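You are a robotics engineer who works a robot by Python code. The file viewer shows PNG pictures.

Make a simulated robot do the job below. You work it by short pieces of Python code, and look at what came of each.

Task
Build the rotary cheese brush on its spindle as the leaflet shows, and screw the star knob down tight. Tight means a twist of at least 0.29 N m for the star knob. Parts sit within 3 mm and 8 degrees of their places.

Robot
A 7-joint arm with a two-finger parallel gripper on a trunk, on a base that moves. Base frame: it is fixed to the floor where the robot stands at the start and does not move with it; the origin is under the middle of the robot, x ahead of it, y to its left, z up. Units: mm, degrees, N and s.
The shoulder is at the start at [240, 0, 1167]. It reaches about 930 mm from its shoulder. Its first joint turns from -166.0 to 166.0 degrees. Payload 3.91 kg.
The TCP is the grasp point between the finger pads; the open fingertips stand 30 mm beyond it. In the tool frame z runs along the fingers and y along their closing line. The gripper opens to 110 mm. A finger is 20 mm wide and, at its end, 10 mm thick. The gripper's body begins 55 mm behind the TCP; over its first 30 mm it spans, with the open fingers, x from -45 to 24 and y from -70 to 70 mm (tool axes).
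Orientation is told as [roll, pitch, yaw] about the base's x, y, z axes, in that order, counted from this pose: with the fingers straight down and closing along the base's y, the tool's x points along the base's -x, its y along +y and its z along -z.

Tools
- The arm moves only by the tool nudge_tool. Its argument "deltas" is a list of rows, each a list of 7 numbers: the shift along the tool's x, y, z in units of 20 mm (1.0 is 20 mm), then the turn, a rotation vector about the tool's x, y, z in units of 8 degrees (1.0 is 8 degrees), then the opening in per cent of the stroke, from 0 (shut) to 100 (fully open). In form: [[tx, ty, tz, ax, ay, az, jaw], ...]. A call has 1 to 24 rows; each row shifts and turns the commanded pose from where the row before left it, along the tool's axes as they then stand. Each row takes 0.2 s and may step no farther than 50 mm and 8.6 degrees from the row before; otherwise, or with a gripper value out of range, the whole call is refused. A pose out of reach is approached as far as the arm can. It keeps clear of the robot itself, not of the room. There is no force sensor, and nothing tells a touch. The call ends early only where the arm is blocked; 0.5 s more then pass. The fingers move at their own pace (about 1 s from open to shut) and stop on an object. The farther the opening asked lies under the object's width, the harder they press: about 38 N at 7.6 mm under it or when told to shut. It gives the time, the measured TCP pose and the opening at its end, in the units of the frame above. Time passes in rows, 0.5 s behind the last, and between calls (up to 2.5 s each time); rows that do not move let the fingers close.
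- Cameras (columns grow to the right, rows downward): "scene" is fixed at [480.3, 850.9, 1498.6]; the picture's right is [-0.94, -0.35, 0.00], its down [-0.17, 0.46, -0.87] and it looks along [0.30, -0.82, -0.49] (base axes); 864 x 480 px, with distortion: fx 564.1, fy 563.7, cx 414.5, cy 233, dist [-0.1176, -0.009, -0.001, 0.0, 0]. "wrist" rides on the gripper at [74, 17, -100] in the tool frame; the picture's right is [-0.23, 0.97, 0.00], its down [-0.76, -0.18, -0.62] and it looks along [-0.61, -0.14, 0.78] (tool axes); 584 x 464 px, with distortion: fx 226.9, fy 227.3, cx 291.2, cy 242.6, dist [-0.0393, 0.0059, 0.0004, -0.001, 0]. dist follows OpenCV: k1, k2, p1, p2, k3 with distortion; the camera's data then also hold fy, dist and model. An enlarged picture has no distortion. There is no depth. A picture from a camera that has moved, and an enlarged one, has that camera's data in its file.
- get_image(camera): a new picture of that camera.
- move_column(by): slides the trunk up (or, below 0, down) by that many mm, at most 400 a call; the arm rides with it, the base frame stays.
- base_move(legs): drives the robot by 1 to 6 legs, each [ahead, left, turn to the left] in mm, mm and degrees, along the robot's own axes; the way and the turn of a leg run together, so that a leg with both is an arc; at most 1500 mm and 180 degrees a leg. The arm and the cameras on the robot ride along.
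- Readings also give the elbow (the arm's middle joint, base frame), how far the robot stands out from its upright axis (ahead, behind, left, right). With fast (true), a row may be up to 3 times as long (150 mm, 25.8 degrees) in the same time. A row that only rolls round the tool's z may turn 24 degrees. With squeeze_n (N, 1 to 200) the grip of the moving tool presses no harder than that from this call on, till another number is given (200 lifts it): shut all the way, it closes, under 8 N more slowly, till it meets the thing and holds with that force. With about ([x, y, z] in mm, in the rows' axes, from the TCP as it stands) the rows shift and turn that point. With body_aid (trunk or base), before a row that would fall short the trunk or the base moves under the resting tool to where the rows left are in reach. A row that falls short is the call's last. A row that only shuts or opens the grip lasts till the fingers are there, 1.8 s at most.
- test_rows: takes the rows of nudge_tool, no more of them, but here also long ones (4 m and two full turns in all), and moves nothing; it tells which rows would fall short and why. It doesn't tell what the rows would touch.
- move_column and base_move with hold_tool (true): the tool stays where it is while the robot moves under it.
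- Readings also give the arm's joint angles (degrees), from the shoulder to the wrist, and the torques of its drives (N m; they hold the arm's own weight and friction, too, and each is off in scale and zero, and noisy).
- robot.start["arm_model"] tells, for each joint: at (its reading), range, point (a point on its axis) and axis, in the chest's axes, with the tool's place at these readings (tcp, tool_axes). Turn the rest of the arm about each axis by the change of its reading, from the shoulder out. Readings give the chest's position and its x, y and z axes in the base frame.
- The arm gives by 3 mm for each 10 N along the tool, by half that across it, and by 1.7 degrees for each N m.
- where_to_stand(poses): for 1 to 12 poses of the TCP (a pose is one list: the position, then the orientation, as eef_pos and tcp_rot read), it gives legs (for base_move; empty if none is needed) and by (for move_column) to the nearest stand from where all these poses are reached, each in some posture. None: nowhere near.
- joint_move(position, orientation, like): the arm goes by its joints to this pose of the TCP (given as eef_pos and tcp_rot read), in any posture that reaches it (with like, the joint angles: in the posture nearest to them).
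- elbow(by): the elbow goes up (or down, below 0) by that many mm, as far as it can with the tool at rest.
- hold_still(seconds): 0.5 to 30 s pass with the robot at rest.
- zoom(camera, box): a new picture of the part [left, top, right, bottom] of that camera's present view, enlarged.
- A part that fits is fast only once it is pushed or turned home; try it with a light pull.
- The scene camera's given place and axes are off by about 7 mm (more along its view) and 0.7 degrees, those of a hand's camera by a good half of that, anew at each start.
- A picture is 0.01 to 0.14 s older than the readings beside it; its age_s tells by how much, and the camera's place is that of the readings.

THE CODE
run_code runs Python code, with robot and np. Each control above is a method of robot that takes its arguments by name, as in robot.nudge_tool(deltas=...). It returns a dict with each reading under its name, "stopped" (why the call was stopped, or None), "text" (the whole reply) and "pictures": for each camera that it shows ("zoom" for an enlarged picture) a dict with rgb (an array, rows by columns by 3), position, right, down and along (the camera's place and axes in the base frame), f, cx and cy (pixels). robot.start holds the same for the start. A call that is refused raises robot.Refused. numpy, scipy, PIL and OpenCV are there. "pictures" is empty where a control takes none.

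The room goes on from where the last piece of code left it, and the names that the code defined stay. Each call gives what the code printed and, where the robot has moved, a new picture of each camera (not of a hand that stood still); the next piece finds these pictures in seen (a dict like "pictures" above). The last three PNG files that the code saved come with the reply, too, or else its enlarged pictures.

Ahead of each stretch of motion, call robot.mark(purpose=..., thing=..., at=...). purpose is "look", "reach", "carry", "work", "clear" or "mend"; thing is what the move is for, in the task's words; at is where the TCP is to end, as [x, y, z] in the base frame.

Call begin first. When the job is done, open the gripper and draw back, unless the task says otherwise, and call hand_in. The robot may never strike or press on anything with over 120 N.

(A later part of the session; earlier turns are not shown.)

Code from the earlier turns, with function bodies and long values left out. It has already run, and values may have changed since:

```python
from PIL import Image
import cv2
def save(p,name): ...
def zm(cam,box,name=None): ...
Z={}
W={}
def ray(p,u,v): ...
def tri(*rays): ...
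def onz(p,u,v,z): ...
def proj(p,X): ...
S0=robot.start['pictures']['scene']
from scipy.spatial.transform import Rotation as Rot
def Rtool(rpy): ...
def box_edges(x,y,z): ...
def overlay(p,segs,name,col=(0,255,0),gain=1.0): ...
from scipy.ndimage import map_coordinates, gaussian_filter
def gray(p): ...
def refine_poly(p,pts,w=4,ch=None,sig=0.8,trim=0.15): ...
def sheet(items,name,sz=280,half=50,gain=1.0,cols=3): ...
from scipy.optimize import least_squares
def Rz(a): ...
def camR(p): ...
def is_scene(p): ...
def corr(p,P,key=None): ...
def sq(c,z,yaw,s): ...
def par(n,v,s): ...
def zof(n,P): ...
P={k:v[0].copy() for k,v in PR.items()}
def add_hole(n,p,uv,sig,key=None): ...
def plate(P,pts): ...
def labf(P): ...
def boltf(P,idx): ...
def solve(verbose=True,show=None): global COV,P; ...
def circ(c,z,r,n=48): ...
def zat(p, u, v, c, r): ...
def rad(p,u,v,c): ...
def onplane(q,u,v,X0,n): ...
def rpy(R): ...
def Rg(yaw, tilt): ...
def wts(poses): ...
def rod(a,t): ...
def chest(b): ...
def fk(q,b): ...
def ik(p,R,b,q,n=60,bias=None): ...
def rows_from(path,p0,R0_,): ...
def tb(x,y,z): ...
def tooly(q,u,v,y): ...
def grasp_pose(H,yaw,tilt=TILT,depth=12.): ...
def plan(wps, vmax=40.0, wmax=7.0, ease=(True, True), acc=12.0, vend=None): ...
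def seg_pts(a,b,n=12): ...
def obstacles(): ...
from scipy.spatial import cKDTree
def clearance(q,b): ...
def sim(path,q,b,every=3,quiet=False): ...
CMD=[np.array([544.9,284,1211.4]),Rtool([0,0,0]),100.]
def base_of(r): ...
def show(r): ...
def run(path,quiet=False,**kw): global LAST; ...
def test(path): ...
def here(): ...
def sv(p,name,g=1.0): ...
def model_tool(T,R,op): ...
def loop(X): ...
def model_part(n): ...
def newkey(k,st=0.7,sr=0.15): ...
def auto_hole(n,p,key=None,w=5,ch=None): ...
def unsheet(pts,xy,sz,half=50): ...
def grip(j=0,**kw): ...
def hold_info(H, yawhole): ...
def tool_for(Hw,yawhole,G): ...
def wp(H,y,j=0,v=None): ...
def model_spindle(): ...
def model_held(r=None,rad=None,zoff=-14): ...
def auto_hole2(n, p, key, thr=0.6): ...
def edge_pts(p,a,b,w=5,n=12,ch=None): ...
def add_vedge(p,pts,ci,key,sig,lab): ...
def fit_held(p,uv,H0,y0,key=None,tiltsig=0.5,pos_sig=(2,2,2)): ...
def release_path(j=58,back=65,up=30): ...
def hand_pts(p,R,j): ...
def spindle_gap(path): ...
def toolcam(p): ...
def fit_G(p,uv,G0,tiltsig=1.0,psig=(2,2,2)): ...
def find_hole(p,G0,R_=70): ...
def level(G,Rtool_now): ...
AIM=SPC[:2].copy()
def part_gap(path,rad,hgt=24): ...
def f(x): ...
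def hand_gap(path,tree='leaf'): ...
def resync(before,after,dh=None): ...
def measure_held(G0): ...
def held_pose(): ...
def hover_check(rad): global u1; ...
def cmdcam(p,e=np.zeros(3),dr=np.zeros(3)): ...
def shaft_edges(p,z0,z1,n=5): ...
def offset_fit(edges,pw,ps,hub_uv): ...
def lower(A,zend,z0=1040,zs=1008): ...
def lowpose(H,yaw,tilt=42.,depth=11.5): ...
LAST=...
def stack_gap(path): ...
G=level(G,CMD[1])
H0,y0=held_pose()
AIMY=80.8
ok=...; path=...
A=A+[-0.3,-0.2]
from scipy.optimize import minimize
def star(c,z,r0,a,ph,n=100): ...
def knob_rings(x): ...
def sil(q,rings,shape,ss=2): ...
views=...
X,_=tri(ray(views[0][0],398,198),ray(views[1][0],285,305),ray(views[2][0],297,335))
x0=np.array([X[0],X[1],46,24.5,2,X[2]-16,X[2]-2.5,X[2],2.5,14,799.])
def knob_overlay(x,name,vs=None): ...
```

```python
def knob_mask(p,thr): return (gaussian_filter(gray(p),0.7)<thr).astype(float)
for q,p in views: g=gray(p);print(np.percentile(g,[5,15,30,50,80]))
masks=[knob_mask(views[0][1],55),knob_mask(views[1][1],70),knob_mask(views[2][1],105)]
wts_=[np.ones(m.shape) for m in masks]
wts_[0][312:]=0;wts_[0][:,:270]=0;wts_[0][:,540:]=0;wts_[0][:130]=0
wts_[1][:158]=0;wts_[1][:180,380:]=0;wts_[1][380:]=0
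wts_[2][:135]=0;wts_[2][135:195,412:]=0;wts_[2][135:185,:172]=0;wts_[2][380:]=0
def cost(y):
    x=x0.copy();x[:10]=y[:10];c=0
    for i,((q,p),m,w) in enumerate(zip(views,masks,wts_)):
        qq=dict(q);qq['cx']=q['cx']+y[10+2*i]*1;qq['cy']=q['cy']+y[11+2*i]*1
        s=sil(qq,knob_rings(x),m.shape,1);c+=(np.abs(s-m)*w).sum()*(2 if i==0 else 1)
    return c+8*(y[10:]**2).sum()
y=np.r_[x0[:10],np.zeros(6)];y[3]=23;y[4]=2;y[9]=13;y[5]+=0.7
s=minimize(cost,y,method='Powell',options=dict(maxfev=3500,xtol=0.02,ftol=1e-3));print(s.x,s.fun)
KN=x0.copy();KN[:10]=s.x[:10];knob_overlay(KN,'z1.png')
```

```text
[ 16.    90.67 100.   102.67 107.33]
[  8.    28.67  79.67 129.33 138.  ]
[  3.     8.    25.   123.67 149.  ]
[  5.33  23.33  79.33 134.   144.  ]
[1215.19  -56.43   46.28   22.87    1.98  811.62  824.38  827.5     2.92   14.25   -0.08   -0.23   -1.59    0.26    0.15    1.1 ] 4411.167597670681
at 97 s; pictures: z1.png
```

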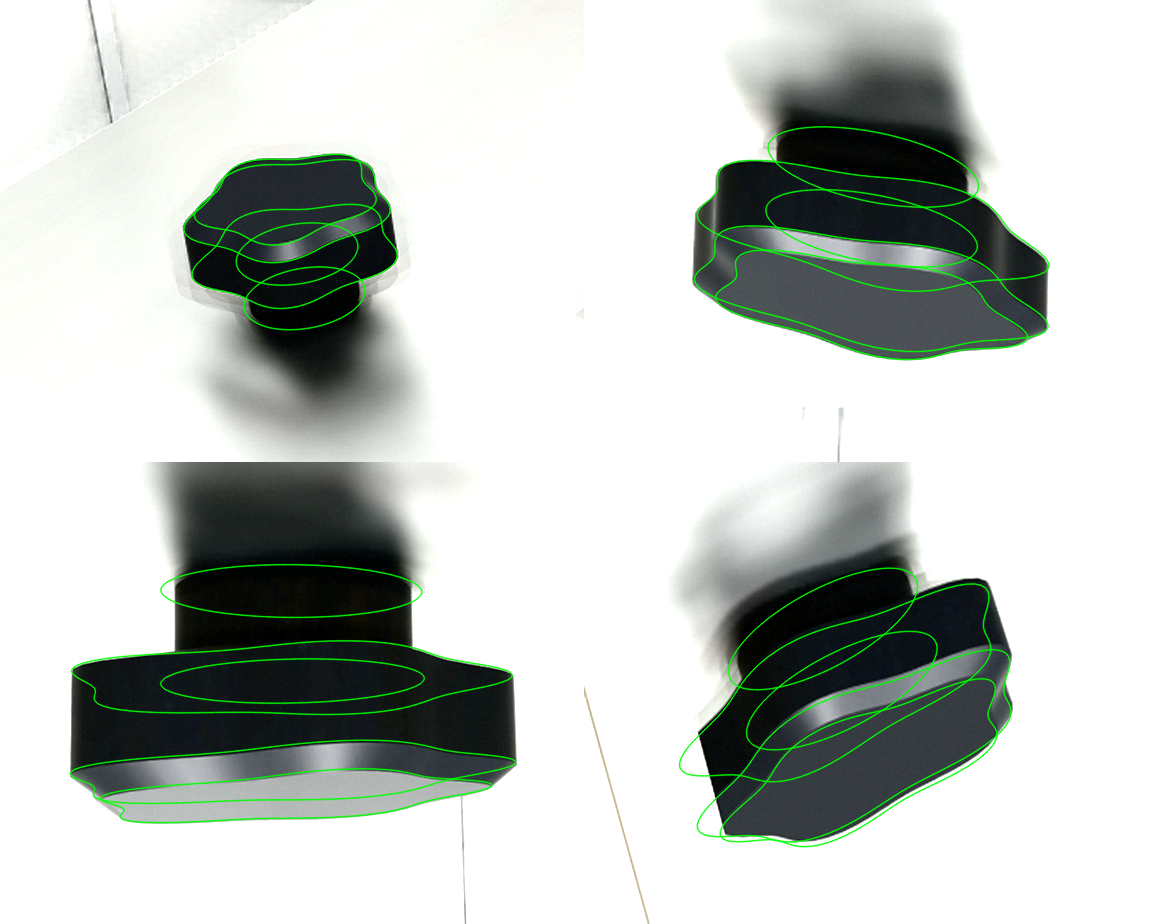

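```python
KN[9]=13;KN[10]=799.4
q_=corr(Z['leaf'],P);print('support foot',onz(q_,311,365,803),'foot corner',onz(q_,249,401,802))
BL=onz(q_,414,452,803);BR=onz(q_,621,276,803);e=(BL-BR)/np.linalg.norm(BL-BR);TL=onplane(q_,253,152,BL,e);TR=onplane(q_,505,27,BR,e);print(BL,BR,TL,TR)
TREES={k:cKDTree(v) for k,v in obstacles().items()}
qs=corr(S0,P);E1=onz(qs,415,478,799.5);E2=onz(qs,589,204,799.5);en=np.array([E1[1]-E2[1],E2[0]-E1[0]]);en/=np.linalg.norm(en);print('edge',en,en@E1[:2])
KT=25.
def knob_pose(K,yaw,tilt=KT,zt=20.,off=1.5):
    # K: knob axis at the middle of the star's flank
    R=Rg(yaw,tilt);return np.array(K,float)-R@np.array([0,-off,zt]),R
K0=np.array([KN[0],KN[1],818.]);pk,Rk=knob_pose(K0,-43.7)
L2=(288,255,0,0);print('base gap',en@E1[:2]-en@np.array(L2[:2]))
p,R,h=release_path()
pm,Rm=grasp_pose([790,-70,1075],-20,36)
path1=plan([(p,R,58),(p-h*5+[0,0,20],R,59,22),(p-h*5+[0,0,45],R,60),(pm,Rm,64)],vmax=34)
q=sim(path1,LAST['joint angles'],base_of(LAST),quiet=True);print(len(path1),hand_gap(path1,'spindle'))
b=base_of(LAST);sh=np.array([L2[0]-b[0],L2[1]-b[1],0]);print(sh,hand_gap([(pm+sh*s,Rm,64) for s in np.linspace(0,1,6)]))
path2=plan([(pm+sh,Rm,64),(*knob_pose([1080,65,975],-30,31),64),(*knob_pose([1190,-15,895],-41),64),(pk+[-2,2,35],Rk,64,25),(pk,Rk,64,10)],vmax=36)
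q=sim(path2,q,L2,every=2);print(hand_gap(path2))
Ksp=np.r_[AIM,1018+18.6+8]
for y0_ in (0,15,30):
  path3=plan([(pk,Rk,0),(pk+[-2,2,35],Rk,0,25),(*knob_pose([1185,-5,905],-41),0),(*knob_pose([1060,70,990],-28),0),(*knob_pose([850,-60,1070],y0_-8),0),(*knob_pose(Ksp,y0_),0,22)],vmax=38)
  q3=sim(path3,q,L2,quiet=True);print(y0_,q3,hand_gap(path3))
path4=[(*knob_pose(Ksp-[0,0,12],15-a),0) for a in np.arange(0,345,8.)]
q4=sim(path4,q3,L2,every=4)
```

```text
support foot [1121.45 -152.04  803.  ] foot corner [1144.63  -73.49  802.  ]
[957.76 -48.97 803.  ] [ 890.66 -445.27  803.  ] [1106.37  -74.14 1061.67] [1035.76 -469.85 1067.05]
edge [ 0.99 -0.15] 611.4882487828575
base gap 363.51640316212695
worst {'leaf': 403, 'spindle': 154, 'table': 330}
6 [35, 36, 45, 44, 45, 45]
[153.5  109.07   0.  ] [255, 233, 215, 199, 178, 159]
0 True [ 940.74   45.92 1088.49] q [  99.39  116.89  -85.54  132.49 -100.37   56.06 -114.14] elb [ 510.5   -66.27 1332.9 ] {'leaf': 312, 'spindle': 273, 'table': 368}
2 True [ 979.27   62.04 1059.74] q [  88.65  116.17  -92.35  127.94 -104.89   58.05 -106.38] elb [ 570.81  -67.78 1325.14] {'leaf': 280, 'spindle': 286, 'table': 368}
4 True [1034.97   70.81 1018.78] q [  75.85  112.51 -100.27  118.08 -107.95   60.44 -101.13] elb [ 643.54  -61.3  1299.67] {'leaf': 234, 'spindle': 266, 'table': 333}
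6 True [1091.76   67.79  978.86] q [  65.36  107.36 -105.69  104.83 -107.71   61.92 -100.67] elb [ 703.27  -45.75 1265.95] {'leaf': 193, 'spindle': 243, 'table': 296}
8 True [1143.78   34.33  947.3 ] q [  58.24  101.91 -108.43   87.81 -103.61   62.03 -107.09] elb [ 743.06  -28.83 1231.08] {'leaf': 145, 'spindle': 220, 'table': 268}
10 True [1183.31   -6.77  914.7 ] q [  52.36   96.22 -109.85   70.72 -100.77   61.21 -114.49] elb [ 773.6    -9.16 1194.78] {'leaf': 112, 'spindle': 200, 'table': 237}
12 True [1203.73  -39.8   886.06] q [  48.45   91.68 -110.45   58.23  -99.86   59.3  -119.93] elb [ 791.64    7.35 1165.88] {'leaf': 91, 'spindle': 187, 'table': 208}
14 True [1208.97  -48.38  862.48] q [  46.66   88.94 -110.95   53.27 -100.04   57.57 -121.88] elb [ 798.82   15.98 1148.41] {'leaf': 82, 'spindle': 180, 'table': 185}
16 True [1210.03  -49.42  843.15] q [  45.69   87.05 -111.48   50.99 -100.53   56.16 -122.4 ] elb [ 802.15   21.13 1136.23] {'leaf': 79, 'spindle': 176, 'table': 166}
17 True [1210.12  -49.5   836.13] q [  45.37   86.38 -111.67   50.25 -100.72   55.65 -122.52] elb [ 803.16   22.93 1131.92] {'leaf': 79, 'spindle': 174, 'table': 159}
worst {'leaf': 79, 'spindle': 174, 'table': 159}
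[153, 141, 121, 102, 87, 82, 85, 76, 64, 55, 53, 60, 63, 69, 74, 79, 84, 87]
worst {'leaf': 80, 'spindle': 176, 'table': 167}
0 [ 123.25   74.2   -67.11  123.65  -89.93   92.58 -172.  ] [83, 73, 62, 57, 55, 62, 71, 90, 112, 118, 119, 124, 136, 153, 175, 198, 213, 224, 234, 243, 249, 252]
worst {'leaf': 80, 'spindle': 176, 'table': 167}
15 [ 117.2    65.44  -59.26  119.12  -90.    104.08 -172.  ] [83, 73, 62, 57, 55, 62, 71, 91, 113, 118, 119, 124, 135, 152, 173, 195, 210, 222, 232, 240, 247, 250]
worst {'leaf': 80, 'spindle': 176, 'table': 167}
30 [ 110.39   60.16  -51.85  114.27  -90.01  114.21 -172.  ] [83, 73, 61, 56, 56, 62, 74, 95, 117, 118, 119, 124, 134, 148, 167, 190, 207, 219, 230, 239, 246, 249]
0 False [ 766.8  -110.62 1050.73] q [ 118.96   65.95  -62.2   119.54  -90.18  101.55 -172.  ] elb [ 392.84  -53.62 1035.97] {'leaf': 384, 'spindle': 168, 'table': 236}
1 False [ 766.78 -109.42 1050.73] q [ 122.24   70.54  -66.46  122.02  -90.09   95.25 -172.  ] elb [ 371.7   -53.3  1061.01] {'leaf': 386, 'spindle': 168, 'table': 261}
2 False [ 766.92 -108.23 1050.73] q [ 124.81   75.52  -70.22  124.36  -90.39   89.32 -172.  ] elb [ 354.51  -52.56 1089.18] {'leaf': 388, 'spindle': 168, 'table': 289}
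3 False [ 767.24 -107.08 1050.73] q [ 125.44   76.99  -71.26  126.5   -93.04   87.89 -172.  ] elb [ 350.33  -52.21 1097.62] {'leaf': 389, 'spindle': 168, 'table': 298}
4 True [ 767.7  -105.97 1050.73] q [ 125.39   77.81  -71.8   128.41  -96.16   87.88 -162.99] elb [ 350.13  -53.14 1102.39] {'leaf': 388, 'spindle': 168, 'table': 302}
8 True [ 770.94 -102.52 1050.73] q [ 121.3    81.84  -73.87  132.75 -106.58   93.95 -124.01] elb [ 371.05  -68.26 1126.25] {'leaf': 375, 'spindle': 168, 'table': 326}
12 True [ 775.51 -101.3  1050.73] q [ 112.91   85.21  -75.68  130.71 -110.05  106.38  -87.97] elb [ 419.51  -89.41 1146.25] {'leaf': 349, 'spindle': 168, 'table': 346}
16 True [ 780.03 -102.69 1050.73] q [ 105.32   89.98  -78.83  123.18 -104.34  115.    -54.81] elb [ 466.23 -101.34 1174.37] {'leaf': 318, 'spindle': 168, 'table': 368}
20 True [ 783.13 -106.26 1050.73] q [100.81  97.56 -84.55 113.01 -91.1  115.   -24.72] elb [ 495.59 -101.67 1218.34] {'leaf': 291, 'spindle': 168, 'table': 368}
24 True [ 783.87 -110.94 1050.73] q [ 98.78  99.8  -87.66 103.21 -79.18 115.     1.79] elb [ 508.68 -100.71 1230.33] {'leaf': 276, 'spindle': 168, 'table': 368}
28 True [ 782.01 -115.29 1050.73] q [100.06  98.83 -87.88  96.44 -69.49 113.47  28.12] elb [ 500.57 -101.21 1224.22] {'leaf': 279, 'spindle': 168, 'table': 368}
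32 True [ 778.14 -118.   1050.73] q [104.73  98.27 -87.61  94.68 -61.41 106.92  54.56] elb [ 471.54  -98.29 1220.88] {'leaf': 297, 'spindle': 168, 'table': 368}
36 True [ 773.41 -118.24 1050.73] q [112.09  98.55 -87.34  98.49 -56.46  95.56  81.2 ] elb [ 426.81  -87.87 1222.77] {'leaf': 326, 'spindle': 168, 'table': 368}
40 True [ 769.27 -115.94 1050.73] q [120.61 100.54 -87.63 106.68 -55.68  80.49 109.06] elb [ 378.23  -67.29 1234.95] {'leaf': 357, 'spindle': 168, 'table': 368}
43 True [ 767.33 -112.95 1050.73] q [126.4  104.31 -88.63 114.34 -58.08  67.72 132.21] elb [ 349.5   -46.51 1257.44] {'leaf': 375, 'spindle': 168, 'table': 368}
worst {'leaf': 275, 'spindle': 168, 'table': 236}
at 97 s; pictures: none, as the robot has not moved
```

```python
L2=(310,355,-25,0);print('base gap',en@E1[:2]-en@np.array(L2[:2]))
b=base_of(LAST);b=(b[0],b[1],0.1,b[3]);print(b)
pm,Rm=grasp_pose([815,50,1075],-2,36)
path1=plan([(p,R,58),(p-h*4+[0,0,20],R,59,22),(p-h*2+[0,0,45],R,60),(pm,Rm,64)],vmax=36)
q=sim(path1,LAST['joint angles'],b,quiet=True);print(len(path1),hand_gap(path1,'spindle'),q)
th=L2[2]-b[2];dw=np.array([L2[0]-b[0],L2[1]-b[1],0]);leg=Rz(-th/2-b[2])@dw/np.sinc(np.radians(th/2)/np.pi);print(leg,th)
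def ride(s):
    c=np.array([b[0],b[1],0])+Rz(b[2]+th*s/2)@leg*s*np.sinc(np.radians(th*s/2)/np.pi)
    return c+Rz(th*s)@(pm-[b[0],b[1],0]),Rz(th*s)@Rm,64
rd=[ride(s) for s in np.linspace(0,1,6)];print([x[0] for x in rd],hand_gap(rd),hand_gap(rd,'spindle'))
path2=plan([rd[-1],(*knob_pose([1070,65,975],-30,31),64),(*knob_pose([1190,-12,895],-41),64),(pk+[-2,2,35],Rk,64,25),(pk,Rk,64,10)],vmax=36)
q=sim(path2,q,L2,every=4);print(hand_gap(path2))
y0_=-28
path3=plan([(pk,Rk,0),(pk+[-2,2,35],Rk,0,25),(*knob_pose([1185,-5,905],-41),0),(*knob_pose([1060,70,990],-33),0),(*knob_pose([850,-60,1070],y0_-2),0),(*knob_pose(Ksp,y0_),0,22)],vmax=38)
q3=sim(path3,q,L2,quiet=True);print(y0_,q3,hand_gap(path3))
path4=[(*knob_pose(Ksp-[0,0,12],y0_-a),0) for a in np.arange(0,345,8.)]
q4=sim(path4,q3,L2,every=4)
```

```text
base gap 356.2521961401461
(np.float64(134.50191908536024), np.float64(145.93303493639874), 0.1, np.float64(-0.2999999999999545))
worst {'leaf': 402, 'spindle': 154, 'table': 330}
9 [35, 36, 42, 39, 50, 75, 101, 118, 125] [  89.49  117.71  -83.19  135.74  -97.87   53.2  -118.55]
[127.31 243.93   0.  ] -25.1
[array([ 805.46,   50.33, 1093.15]), array([ 822.01,   39.65, 1093.15]), array([ 837.55,   27.55, 1093.15]), array([ 851.98,   14.14, 1093.15]), array([ 865.18,   -0.48, 1093.15]), array([ 877.05,  -16.19, 1093.15])] [254, 242, 230, 218, 204, 185] [125, 119, 115, 112, 109, 108]
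0 True [ 882.68  -10.47 1090.34] q [  87.85  117.94  -83.88  135.75  -98.77   53.48 -116.79] elb [ 437.01  -51.46 1339.67] {'leaf': 338, 'spindle': 230, 'table': 368}
4 True [ 972.34   52.98 1043.34] q [  62.63  117.32  -95.58  128.4  -106.87   58.56  -99.91] elb [ 575.87  -66.1  1329.82] {'leaf': 273, 'spindle': 275, 'table': 355}
8 True [1090.81   65.58  975.92] q [  40.15  108.08 -106.75  104.71 -106.99   60.68 -100.77] elb [ 703.3   -45.62 1269.7 ] {'leaf': 190, 'spindle': 245, 'table': 293}
12 True [1184.53   -5.23  913.22] q [  26.66   96.69 -110.9    70.43  -99.99   60.62 -113.99] elb [ 776.06   -7.57 1197.13] {'leaf': 114, 'spindle': 203, 'table': 236}
16 True [1208.98  -48.39  862.4 ] q [  21.36   89.4  -111.94   53.28  -99.15   57.13 -121.63] elb [ 799.52   15.73 1150.72] {'leaf': 82, 'spindle': 181, 'table': 185}
19 True [1210.12  -49.5   836.13] q [  20.08   86.82 -112.66   50.28  -99.82   55.24 -122.26] elb [ 803.85   22.58 1134.1 ] {'leaf': 79, 'spindle': 175, 'table': 159}
worst {'leaf': 79, 'spindle': 175, 'table': 159}
[182, 175, 160, 138, 117, 98, 85, 81, 83, 73, 63, 56, 56, 61, 63, 69, 74, 79, 84, 87]
worst {'leaf': 80, 'spindle': 177, 'table': 167}
-28 [ 105.48  109.95  -84.8   130.29  -84.41   59.19 -148.22] [83, 73, 62, 57, 55, 62, 72, 92, 115, 117, 118, 125, 138, 154, 172, 193, 209, 221, 231, 240, 247, 250]
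0 True [ 768.59 -104.59 1050.73] q [ 105.12  109.38  -86.59  130.74  -86.36   58.25 -147.43] elb [ 336.05  -28.26 1289.08] {'leaf': 386, 'spindle': 168, 'table': 368}
4 True [ 772.42 -101.81 1050.73] q [  98.48  117.71  -89.29  132.94  -94.09   63.77 -104.03] elb [ 381.22  -31.51 1335.42] {'leaf': 368, 'spindle': 168, 'table': 368}
8 True [ 777.14 -101.49 1050.73] q [ 87.99 122.57 -93.71 128.74 -90.77  74.67 -69.93] elb [ 440.94  -40.55 1359.54] {'leaf': 339, 'spindle': 168, 'table': 368}
12 True [ 781.32 -103.71 1050.73] q [ 78.37 123.96 -99.3  119.94 -81.37  84.38 -43.26] elb [ 491.59  -48.02 1364.05] {'leaf': 308, 'spindle': 168, 'table': 368}
16 True [ 783.68 -107.81 1050.73] q [  72.33  123.23 -104.41  109.58  -70.21   91.06  -20.17] elb [ 522.37  -54.2  1357.57] {'leaf': 285, 'spindle': 168, 'table': 368}
20 True [ 783.51 -112.54 1050.73] q [  70.35  122.08 -108.35  100.58  -58.64   93.9     1.97] elb [ 531.86  -59.1  1349.43] {'leaf': 275, 'spindle': 168, 'table': 368}
24 True [ 780.86 -116.46 1050.73] q [  72.16  121.84 -111.14   95.4   -47.21   91.92   24.31] elb [ 521.19  -60.59 1346.78] {'leaf': 283, 'spindle': 168, 'table': 368}
28 True [ 776.53 -118.38 1050.73] q [  77.17  123.47 -113.03   95.6   -36.61   84.26   46.76] elb [ 494.37  -54.22 1354.71] {'leaf': 306, 'spindle': 168, 'table': 368}
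32 True [ 771.85 -117.72 1050.73] q [  85.9   124.   -110.13  101.14  -31.71   72.97   72.33] elb [ 449.58  -43.37 1358.9 ] {'leaf': 337, 'spindle': 168, 'table': 368}
36 True [ 768.23 -114.67 1050.73] q [  95.77  124.   -104.67  110.34  -34.     58.76  102.58] elb [ 401.59  -24.57 1361.55] {'leaf': 366, 'spindle': 168, 'table': 368}
40 True [ 766.77 -110.17 1050.73] q [103.46 124.   -98.91 120.69 -46.87  45.5  142.59] elb [ 367.28   -4.16 1364.43] {'leaf': 385, 'spindle': 168, 'table': 368}
43 False [ 767.39 -106.66 1050.73] q [105.14 124.   -98.26 127.65 -59.62  36.29 172.  ] elb [ 359.98    0.79 1364.76] {'leaf': 382, 'spindle': 156, 'table': 359}
worst {'leaf': 275, 'spindle': 156, 'table': 359}
at 97 s; pictures: none, as the robot has not moved
```

```python
robot.mark(purpose='clear',thing='collar',at=[float(x) for x in pm])
r=grip(58,quiet=True);print(r['opening'])
if test(path1):
    r=run(path1)
    robot.mark(purpose='reach',thing='star knob',at=[float(x) for x in pk])
    before=LAST
    r=robot.base_move(legs=[[127,244,-25]]);print(r['text']);LAST=r
    Z['st']=zm('scene',[415,180,485,240]);overlay(corr(Z['st'],P),model_spindle()+circ(P['sp'],P['zsh'][0]+154,22),'z2.png',gain=1.3)
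    print(before['chest axes'],r['chest axes'])
```

```text
63.9
test: every row is in reach
{'stopped': None, 'time_s': 100.3, 'eef_pos': [805.8, 49.8, 1094.0], 'tcp_rot': [0.0, -35.9, -2.1], 'opening': 69.8, 'joint angles': [86.9, 106.6, -79.1, 135.7, -101.3, 64.8, -120.4], 'joint torques': [-0.39, 11.44, 7.13, -2.21, -0.37, -0.32, -0.09], 'elbow': [427.5, -195.1, 1274.6], 'trunk travel left (down, up)': [-682.0, 0.0], 'robot x, y, heading': [131.1, 143.3, -0.3], 'stands out': [699.0, 340.0, 340.0, 416.0], 'chest position': [274.5, 145.3, 1166.9]}
cmd [ 805.46   50.33 1093.15] [  0. -36.  -2.] err [ 0.34 -0.53  0.85] [ 0.   0.1 -0.1]
time_s: 103.1
eef_pos: [877.6, -18.7, 1093.9]
tcp_rot: [0.0, -35.9, -27.2]
opening: 69.8
joint angles: [87.0, 106.5, -79.1, 135.8, -101.3, 64.7, -120.4]
joint torques: [-0.58, 11.04, 7.0, -2.24, -0.52, -0.35, -0.05]
elbow: [429.6, -80.8, 1276.5]
trunk travel left (down, up): [-683.0, 0.0]
robot x, y, heading: [310.5, 350.7, -25.4]
stands out: [699.0, 340.0, 340.0, 416.0]
chest position: [437.3, 291.5, 1166.3]
chest axes: [[0.9036, -0.4285, -0.0002], [0.4285, 0.9036, -0.0002], [0.0003, 0.0001, 1.0]]
[[1.0, -0.003, -0.0001], [0.003, 1.0, 0.0], [0.0001, 0.0, 1.0]] [[0.9036, -0.4285, -0.0002], [0.4285, 0.9036, -0.0002], [0.0003, 0.0001, 1.0]]
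at 103 s; pictures: scene, wrist, z2.png
```

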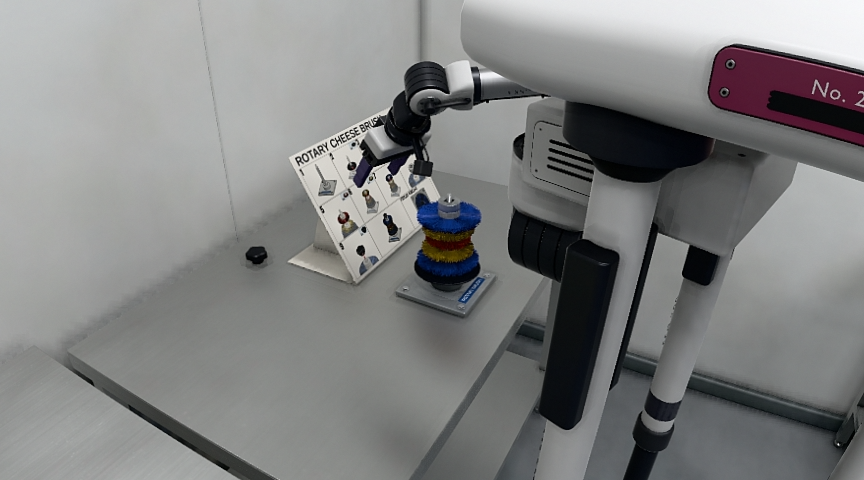

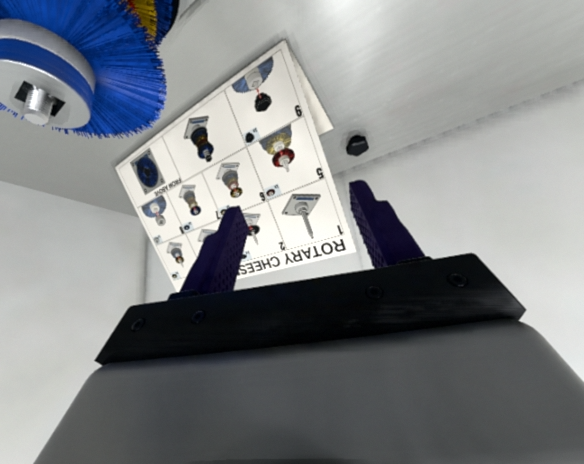

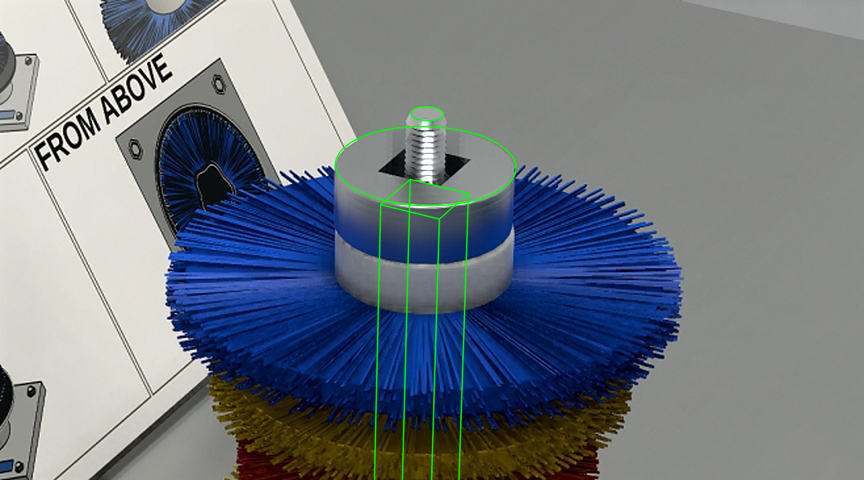

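```python
resync(before,LAST,dh=-25.15)
path2=plan([here(),(*knob_pose([1070,65,975],-30,31),64),(*knob_pose([1188,-10,895],-42),64)],vmax=38)
q=sim(path2,LAST['joint angles'],base_of(LAST),quiet=True);print(hand_gap(path2))
if test(path2+[(pk,Rk,64)]):
    r=run(path2)
    rest=plan([here(),(pk+[-2,2,32],Rk,64,25),(pk,Rk,64,10)],vmax=30)
    sim(rest,LAST['joint angles'],base_of(LAST),every=2)
    newkey('k8');c=proj(corr(r['pictures']['wrist'],P),np.array([[KN[0],KN[1],815]]))[0];print(c)
    W['kn8']=zm('wrist',[c[0]-50,c[1]-40,c[0]+50,c[1]+40]);knob_overlay(KN,'z1.png',[(corr(W['kn8'],P),W['kn8'])])
    zm('scene',[220,110,400,290],'z2.png')
```

```text
resync -25.15 [127.05 277.66  -0.35] [ 877.54  -19.1  1092.8 ] [0.06 0.4  1.1 ]
worst {'leaf': 116, 'spindle': 176, 'table': 236}
[180, 174, 161, 138, 116, 97, 85, 82, 85, 73, 64, 57, 55, 56]
test: every row is in reach
{'stopped': None, 'time_s': 106.3, 'eef_pos': [1181.2, -4.0, 914.8], 'tcp_rot': [0.0, -25.0, -41.8], 'opening': 69.8, 'joint angles': [27.8, 92.2, -103.5, 71.6, -106.9, 66.3, -113.4], 'joint torques': [-0.2, 18.95, 7.04, -0.54, -0.42, -0.35, -0.06], 'elbow': [771.0, -15.9, 1171.8], 'trunk travel left (down, up)': [-683.0, 0.0], 'robot x, y, heading': [310.7, 350.9, -25.4], 'stands out': [973.0, 340.0, 340.0, 340.0], 'chest position': [436.1, 292.1, 1166.3]}
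cmd [1182.72   -3.23  913.13] [ -0. -25. -42.] err [-1.52 -0.77  1.67] [-0.  -0.   0.2]
0 True [1186.38   -9.81  910.16] q [  26.95   91.57 -103.63   69.21 -106.76   65.91 -114.41] elb [ 773.52  -14.96 1167.92] {'leaf': 112, 'spindle': 175, 'table': 233}
2 True [1203.19  -39.76  886.54] q [  23.83   88.43 -103.95   58.74 -106.07   63.22 -119.92] elb [ 787.21   -0.79 1148.03] {'leaf': 90, 'spindle': 168, 'table': 209}
4 True [1208.83  -48.24  861.5 ] q [  21.92   85.89 -104.49   53.64 -106.34   61.   -122.  ] elb [ 794.53    8.85 1131.78] {'leaf': 80, 'spindle': 163, 'table': 184}
6 True [1210.02  -49.41  842.83] q [  20.94   84.2  -104.99   51.38 -106.82   59.49 -122.55] elb [ 797.69   14.26 1120.89] {'leaf': 77, 'spindle': 160, 'table': 165}
7 True [1210.12  -49.5   836.13] q [  20.63   83.6  -105.18   50.68 -107.     58.96 -122.67] elb [ 798.58   16.07 1117.07] {'leaf': 77, 'spindle': 160, 'table': 159}
worst {'leaf': 77, 'spindle': 160, 'table': 159}
Traceback (most recent call last):
  File "code65", line 8, in <module>
    newkey('k8');c=proj(corr(r['pictures']['wrist'],P),np.array([[KN[0],KN[1],815]]))[0];print(c)
                             ~~~~~~~~~~~~~^^^^^^^^^
KeyError: 'wrist'
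at 106 s; pictures: scene, wrist
```

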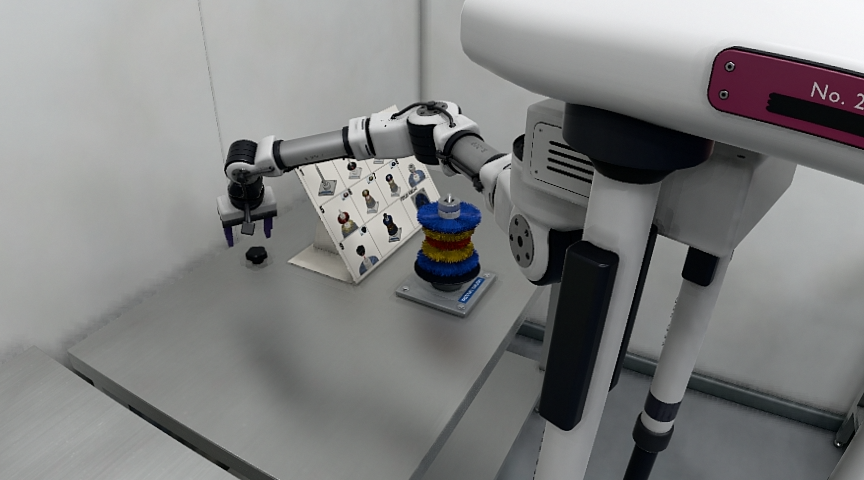

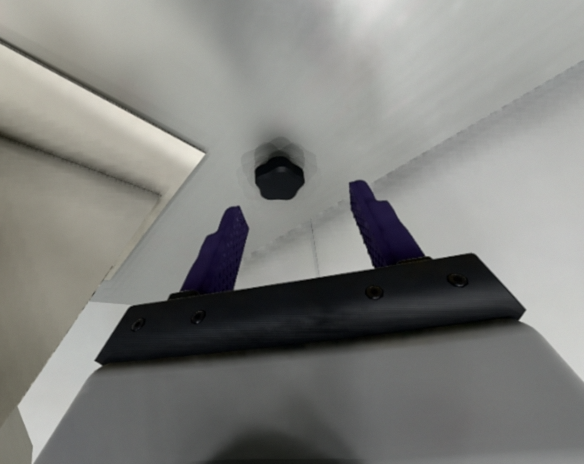

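```python
W['kn8']=zm('wrist',[232,135,328,212]);knob_overlay(KN,'z1.png',[(corr(W['kn8'],P),W['kn8']),(cmdcam(W['kn8']),W['kn8'])])
Z['arm']=zm('scene',[210,95,470,250]);qa=corr(Z['arm'],P)
x,R_,pts,axs=fk(LAST['joint angles'],base_of(LAST));print(x,pts)
segs=[(pts[3],pts[4]),(pts[4],pts[5]),(pts[5],x),(TL,TR),(TL,BL)]
d=(pts[5]-pts[4]);d/=np.linalg.norm(d);n1=np.cross(d,pts[5]-qa['position']);n1/=np.linalg.norm(n1)
for s in (-40,40):segs.append((pts[4]+s*n1,pts[5]+s*n1))
overlay(qa,segs,'z2.png')
```

```text
[1181.45   -3.85  914.74] [[ 526.43  249.21 1266.3 ]
 [ 526.43  249.21 1166.3 ]
 [ 591.09  162.82 1170.48]
 [ 769.56  -18.56 1171.96]
 [ 888.3   -17.94 1151.72]
 [1116.72   53.77 1100.52]
 [1138.84   34.07 1037.09]]
at 106 s; pictures: z1.png, z2.png
```

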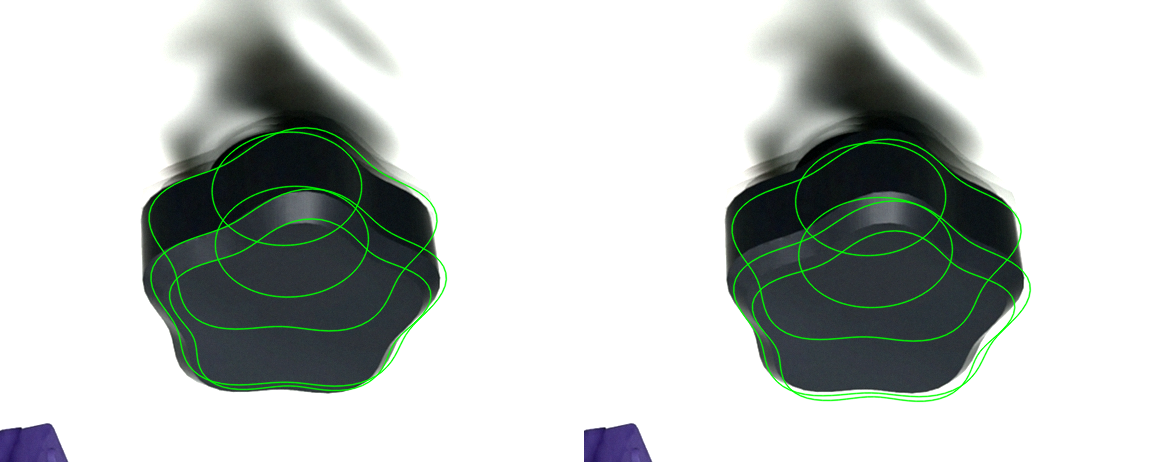

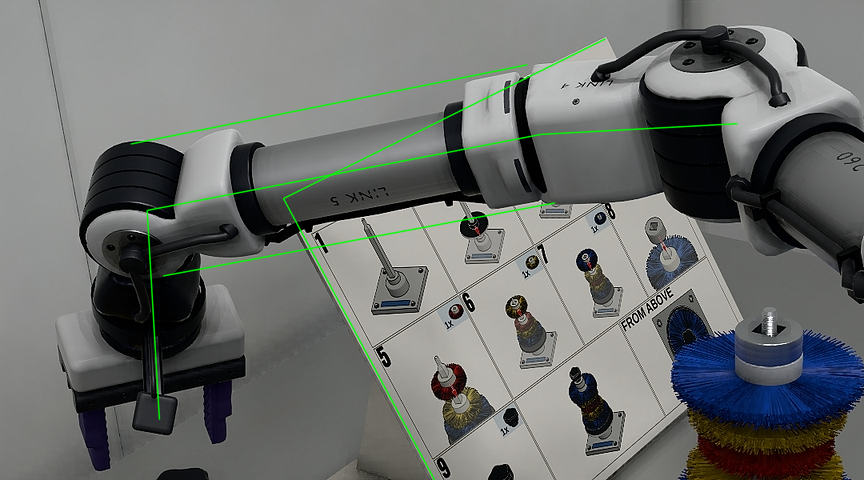

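```python
pk2=pk-Rk[:,1]*1.0+[0,0,-1.0]
path=plan([here(),(pk2+[-2,2,32],Rk,64,25),(pk2+[0,0,9],Rk,64,16),(pk2,Rk,64,9)],vmax=30)
if test(path):
    r=run(path)
    KB=[235,150,355,250]
    W['kg0']=zm('wrist',KB);Z['kg0']=zm('scene',[220,220,300,280])
    knob_overlay(KN,'z1.png',[(cmdcam(W['kg0']),W['kg0']),(corr(Z['kg0'],P),Z['kg0'])])
```

```text
test: every row is in reach
{'stopped': None, 'time_s': 108.1, 'eef_pos': [1209.0, -51.0, 835.7], 'tcp_rot': [0.1, -25.0, -43.9], 'opening': 69.8, 'joint angles': [21.0, 83.8, -105.5, 51.2, -106.8, 59.0, -122.3], 'joint torques': [-0.75, 20.23, 5.43, -1.01, -0.27, -0.15, -0.05], 'elbow': [797.8, 15.0, 1121.5], 'trunk travel left (down, up)': [-683.0, 0.0], 'robot x, y, heading': [310.7, 350.9, -25.4], 'stands out': [1018.0, 340.0, 340.0, 340.0], 'chest position': [436.2, 292.1, 1166.3]}
cmd [1209.42  -50.23  835.13] [ -0.  -25.  -43.7] err [-0.42 -0.77  0.57] [ 0.07 -0.06 -0.16]
at 108 s; pictures: scene, wrist, z1.png
```

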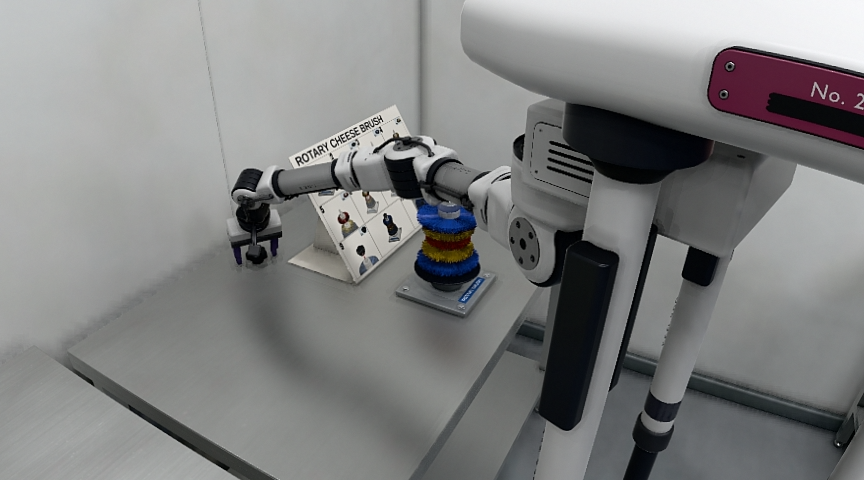

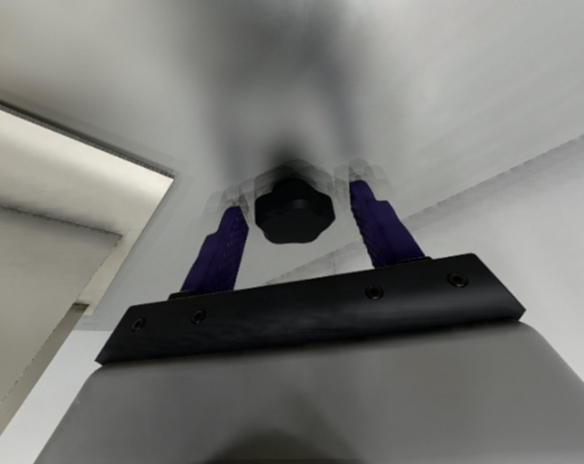

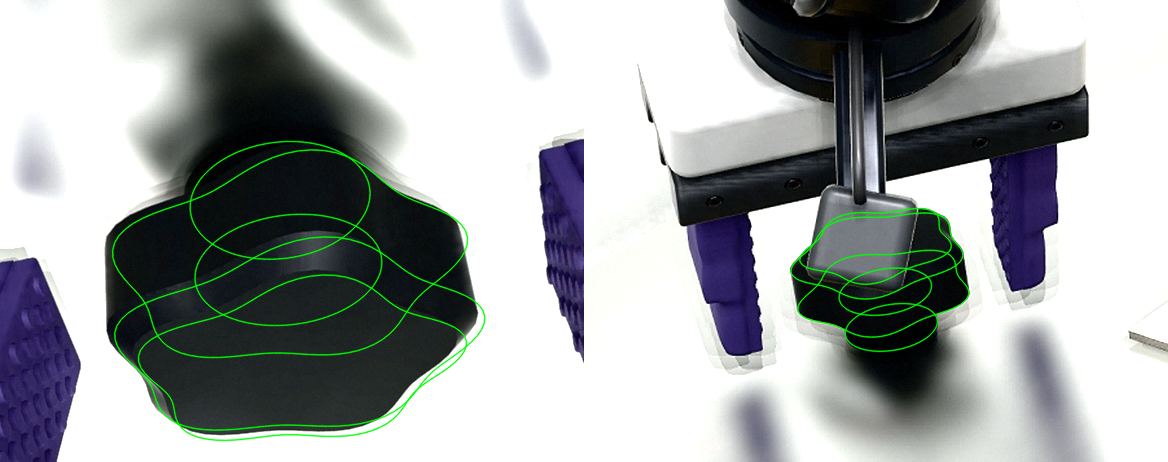

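```python
r=grip(0)
W['kg1']=zm('wrist',KB);Z['kg1']=zm('scene',[220,220,300,280])
KN2=KN.copy();KN2[:2]=(CMD[0]+CMD[1]@np.array([0,-1.5,20]))[:2]
knob_overlay(KN2,'z1.png',[(cmdcam(W['kg1']),W['kg1']),(corr(Z['kg1'],P),Z['kg1'])]);sv(W['kg1'],'z2.png',4)
```

```text
{'stopped': None, 'time_s': 109.4, 'eef_pos': [1208.9, -51.0, 835.9], 'tcp_rot': [0.1, -24.8, -44.0], 'opening': 45.3, 'joint angles': [21.0, 83.8, -105.5, 51.2, -106.8, 59.1, -122.2], 'joint torques': [-0.45, 20.82, 5.71, -1.03, -0.35, -0.3, -0.07], 'elbow': [797.8, 15.0, 1121.5], 'trunk travel left (down, up)': [-683.0, 0.0], 'robot x, y, heading': [310.7, 350.9, -25.4], 'stands out': [1014.0, 340.0, 340.0, 340.0], 'chest position': [436.2, 292.1, 1166.3]}
cmd [1209.42  -50.23  835.13] [ -0.  -25.  -43.7] err [-0.52 -0.77  0.77] [ 0.2   0.08 -0.26]
at 109 s; pictures: scene, wrist, z1.png, z2.png
```

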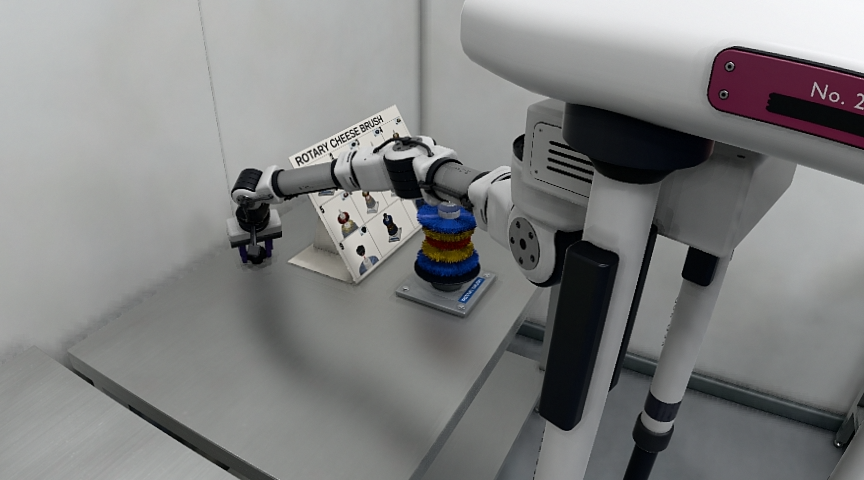

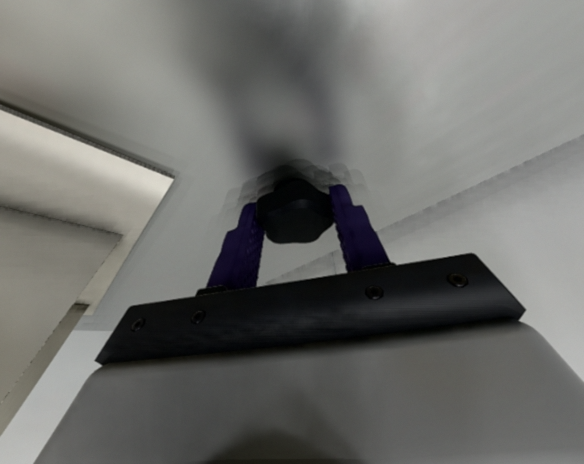

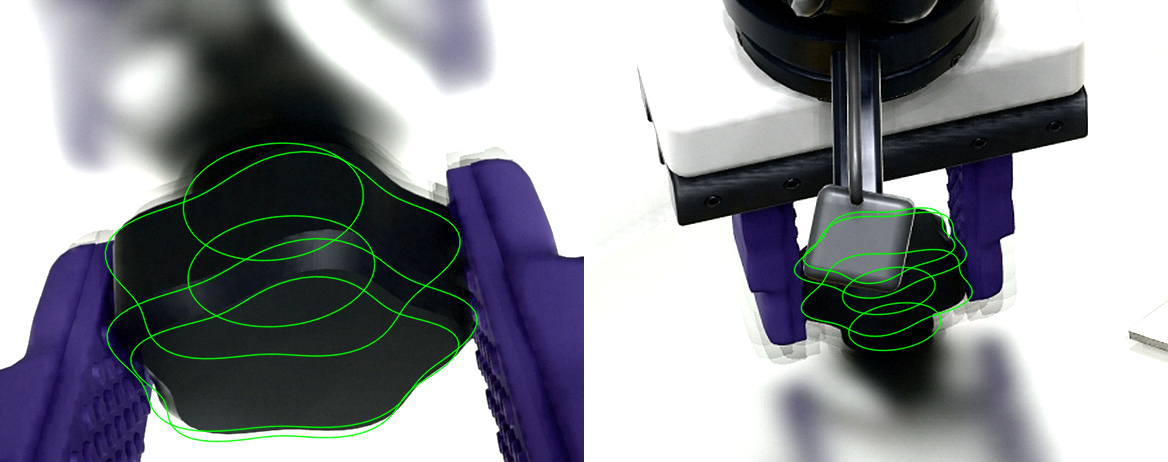

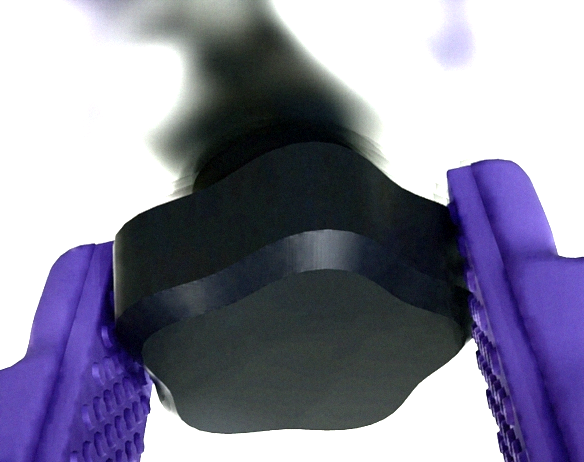

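```python
def fit_knob(p,Gk,manual=None,free_tilt=0.4,shape=None,verbose=True):
    # Gk=(t,R): knob's top centre and axes (x through a lobe) in the tool frame; fit to the top face's rim and the chamfer's foot
    q=toolcam(p);g=np.log(gaussian_filter(gray(p),1.2)+4)
    sh=shape or (KN[3],KN[4],2.6,3.0)
    top=star((0,0),0,sh[0]-sh[2],sh[1],0,120);low=star((0,0),-sh[3],sh[0],sh[1],0,120);bot=star((0,0),-16,sh[0],sh[1],0,120)
    def mk(x): return Gk[0]+Gk[1]@x[:3],Gk[1]@Rot.from_rotvec(np.radians(x[3:])).as_matrix()
    def curve(x,C_):
        t,R=mk(x);return proj(q,t+C_@R.T)
    def dist(pts,c):
        a=c[None];b=np.roll(c,-1,0)[None];d=b-a;s=np.clip(((pts[:,None]-a)*d).sum(2)/(d*d).sum(2),0,1);v=pts[:,None]-a-s[...,None]*d
        k=np.linalg.norm(v,axis=2).argmin(1);i=np.arange(len(pts));dd=d[0][k];return (v[i,k,0]*dd[:,1]-v[i,k,1]*dd[:,0])/np.linalg.norm(dd,axis=1)
    x=np.zeros(6);pri=np.array([2,2,2,free_tilt,free_tilt,10])
    if manual is not None:
        x=least_squares(lambda x:np.r_[dist(np.array(manual,float),curve(x,top))/3,x/pri],x).x
    for w in (6,4,3):
        obs=[]
        for C_,near in ((top,False),(low,True),(bot,True)):
            c=curve(x,C_);t=np.roll(c,-1,0)-np.roll(c,1,0);t/=np.linalg.norm(t,axis=1)[:,None];nn=np.c_[-t[:,1],t[:,0]]
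            tt,R=mk(x);rad_=(C_*[1,1,0])@R.T;vd=q['position']-(tt+C_@R.T);vd=vd-np.outer(vd@R[:,2],R[:,2])
            facing=(rad_*vd).sum(1)/np.linalg.norm(rad_,axis=1)/np.linalg.norm(vd,axis=1)
            off=np.arange(-w,w+.01,.25);Pp=c[:,None]+off[None,:,None]*nn[:,None];v=map_coordinates(g,[Pp[...,1],Pp[...,0]],order=1,mode='nearest');d=abs(np.gradient(v,axis=1))
            k=d.argmax(1);ok=(k>1)&(k<len(off)-2)&(d.max(1)>0.004)&((facing>0.6) if near else (abs(facing)>0.3))
            obs.append((C_,(c+off[k][:,None]*nn)[ok]))
        s=least_squares(lambda x:np.concatenate([dist(pp,curve(x,C_))/1.5 for C_,pp in obs if len(pp)]+[x/pri]),x,loss='soft_l1');x=s.x
    if verbose:print('knob in hand',x,'n',[len(pp) for _,pp in obs],'cost',round(s.cost,1))
    im=np.clip(np.asarray(p['rgb'])*3.5,0,255).astype(np.uint8).copy()
    for C_,pp in obs:
        cv2.polylines(im,[np.round(curve(x,C_)*16).astype(np.int32)],True,(0,255,0),1,cv2.LINE_AA,4)
        for u in pp:cv2.circle(im,tuple(np.round(u).astype(int)),1,(255,0,0),-1)
    Image.fromarray(im).save('zk.png');return mk(x)
Gk0=hold_info([KN[0],KN[1],827.5],46.3)
man=[(142,350),(150,330),(190,315),(240,300),(285,277),(325,269),(360,277),(400,302),(440,315),(462,335),(420,380),(400,408),(375,425),(330,430),(280,428),(230,433),(190,428),(175,410)]
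Gk=fit_knob(W['kg1'],Gk0,man)
up=Gk[1][:,2];print('axis at flank middle, tool frame',Gk[0]-up*9.5,'world',CMD[0]+CMD[1]@Gk[0],Rot.from_matrix(CMD[1]@Gk[1]).as_euler('xyz',degrees=True))
```

```text
knob in hand [ 0.28 -0.22 -1.2   0.38 -0.03  0.24] n [90, 29, 30] cost 32.5
axis at flank middle, tool frame [-0.06 -0.22 20.25] world [1215.54  -56.38  826.3 ] [ 0.38 -0.03 46.54]
at 109 s; pictures: zk.png
```

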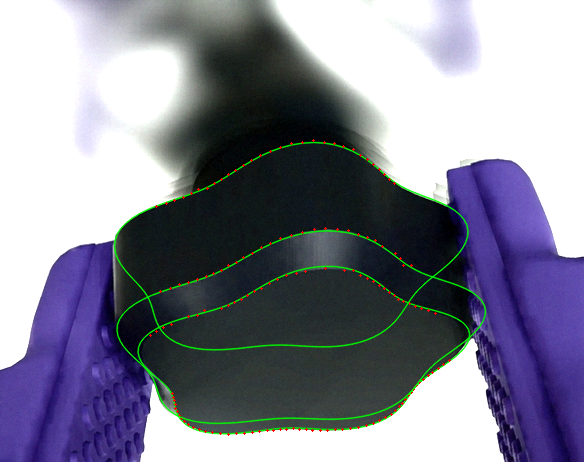

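```python
G=level(Gk,CMD[1]);H0,y0=held_pose();print(H0,y0)
A=np.array([775.2,-110.0]);KY=y0+14
path=plan([here(),wp(H0+[-2,2,35],y0,0,25),wp([1183,0,915],y0+2),wp([1055,70,1000],y0+9),wp([850,-62,1080],KY-1),wp(np.r_[A,1053],KY,0,22)],vmax=40)
print(len(path));q=sim(path,LAST['joint angles'],base_of(LAST),quiet=True);print(q,hand_gap(path),part_gap(path,25,28))
if test(path):
    robot.mark(purpose='carry',thing='star knob',at=[float(x) for x in tool_for(np.r_[A,1043],KY,G)[0]])
    r=run(path)
    W['kh']=zm('wrist',KB);Gk2=fit_knob(W['kh'],G)
    W['kh2']=zm('wrist',[225,110,350,230]);Z['kh']=zm('scene',[420,165,480,215])
    def model_knob(H=None):
        H=held_pose()[0] if H is None else H
        return circ(H[:2],H[2]-28,13)+circ(H[:2],H[2]-16,13)+loop(star(H[:2],H[2]-16,KN[3],KN[4],held_pose()[1],60))
    overlay(corr(Z['kh'],P),model_spindle()+model_knob(),'z1.png',gain=1.8);overlay(cmdcam(W['kh2']),model_spindle()+circ(P['sp'],P['zsh'][0]+154,22),'z2.png',gain=1.3)
```

```text
[1215.54  -56.38  826.3 ] 46.54206929541797
21
worst {'leaf': 77, 'spindle': 160, 'table': 166}
[ 103.59  100.34  -80.36  131.06  -90.     69.52 -144.81] [83, 73, 61, 57, 58, 64, 78, 102, 117, 118, 123, 134, 150, 168, 191, 208, 220, 231, 240, 247, 250] [(418, 200), (417, 188), (413, 172), (404, 154), (391, 136), (374, 121), (354, 112), (332, 109), (306, 110), (273, 109), (238, 111), (201, 118), (164, 133), (126, 154), (89, 178), (62, 195), (41, 207), (26, 217), (18, 226), (10, 234), (7, 236)]
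test: every row is in reach
{'stopped': None, 'time_s': 114.1, 'eef_pos': [768.2, -105.1, 1064.1], 'tcp_rot': [-0.1, -24.7, -29.7], 'opening': 45.3, 'joint angles': [103.3, 99.1, -79.3, 130.8, -90.1, 71.5, -145.0], 'joint torques': [-0.53, 11.89, 7.73, -1.25, -0.25, -0.59, -0.11], 'elbow': [334.0, -52.3, 1228.3], 'trunk travel left (down, up)': [-683.0, 0.0], 'robot x, y, heading': [310.7, 350.9, -25.4], 'stands out': [633.0, 340.0, 340.0, 424.0], 'chest position': [437.3, 291.8, 1166.0]}
cmd [ 767.78 -105.51 1061.83] [  0.  -25.  -29.7] err [0.42 0.41 2.27] [ 0.07  0.31 -0.04]
knob in hand [-0.02 -0.08 -0.02  0.56 -0.03  0.24] n [93, 28, 28] cost 32.1
at 114 s; pictures: scene, wrist, zk.png, z1.png, z2.png
```

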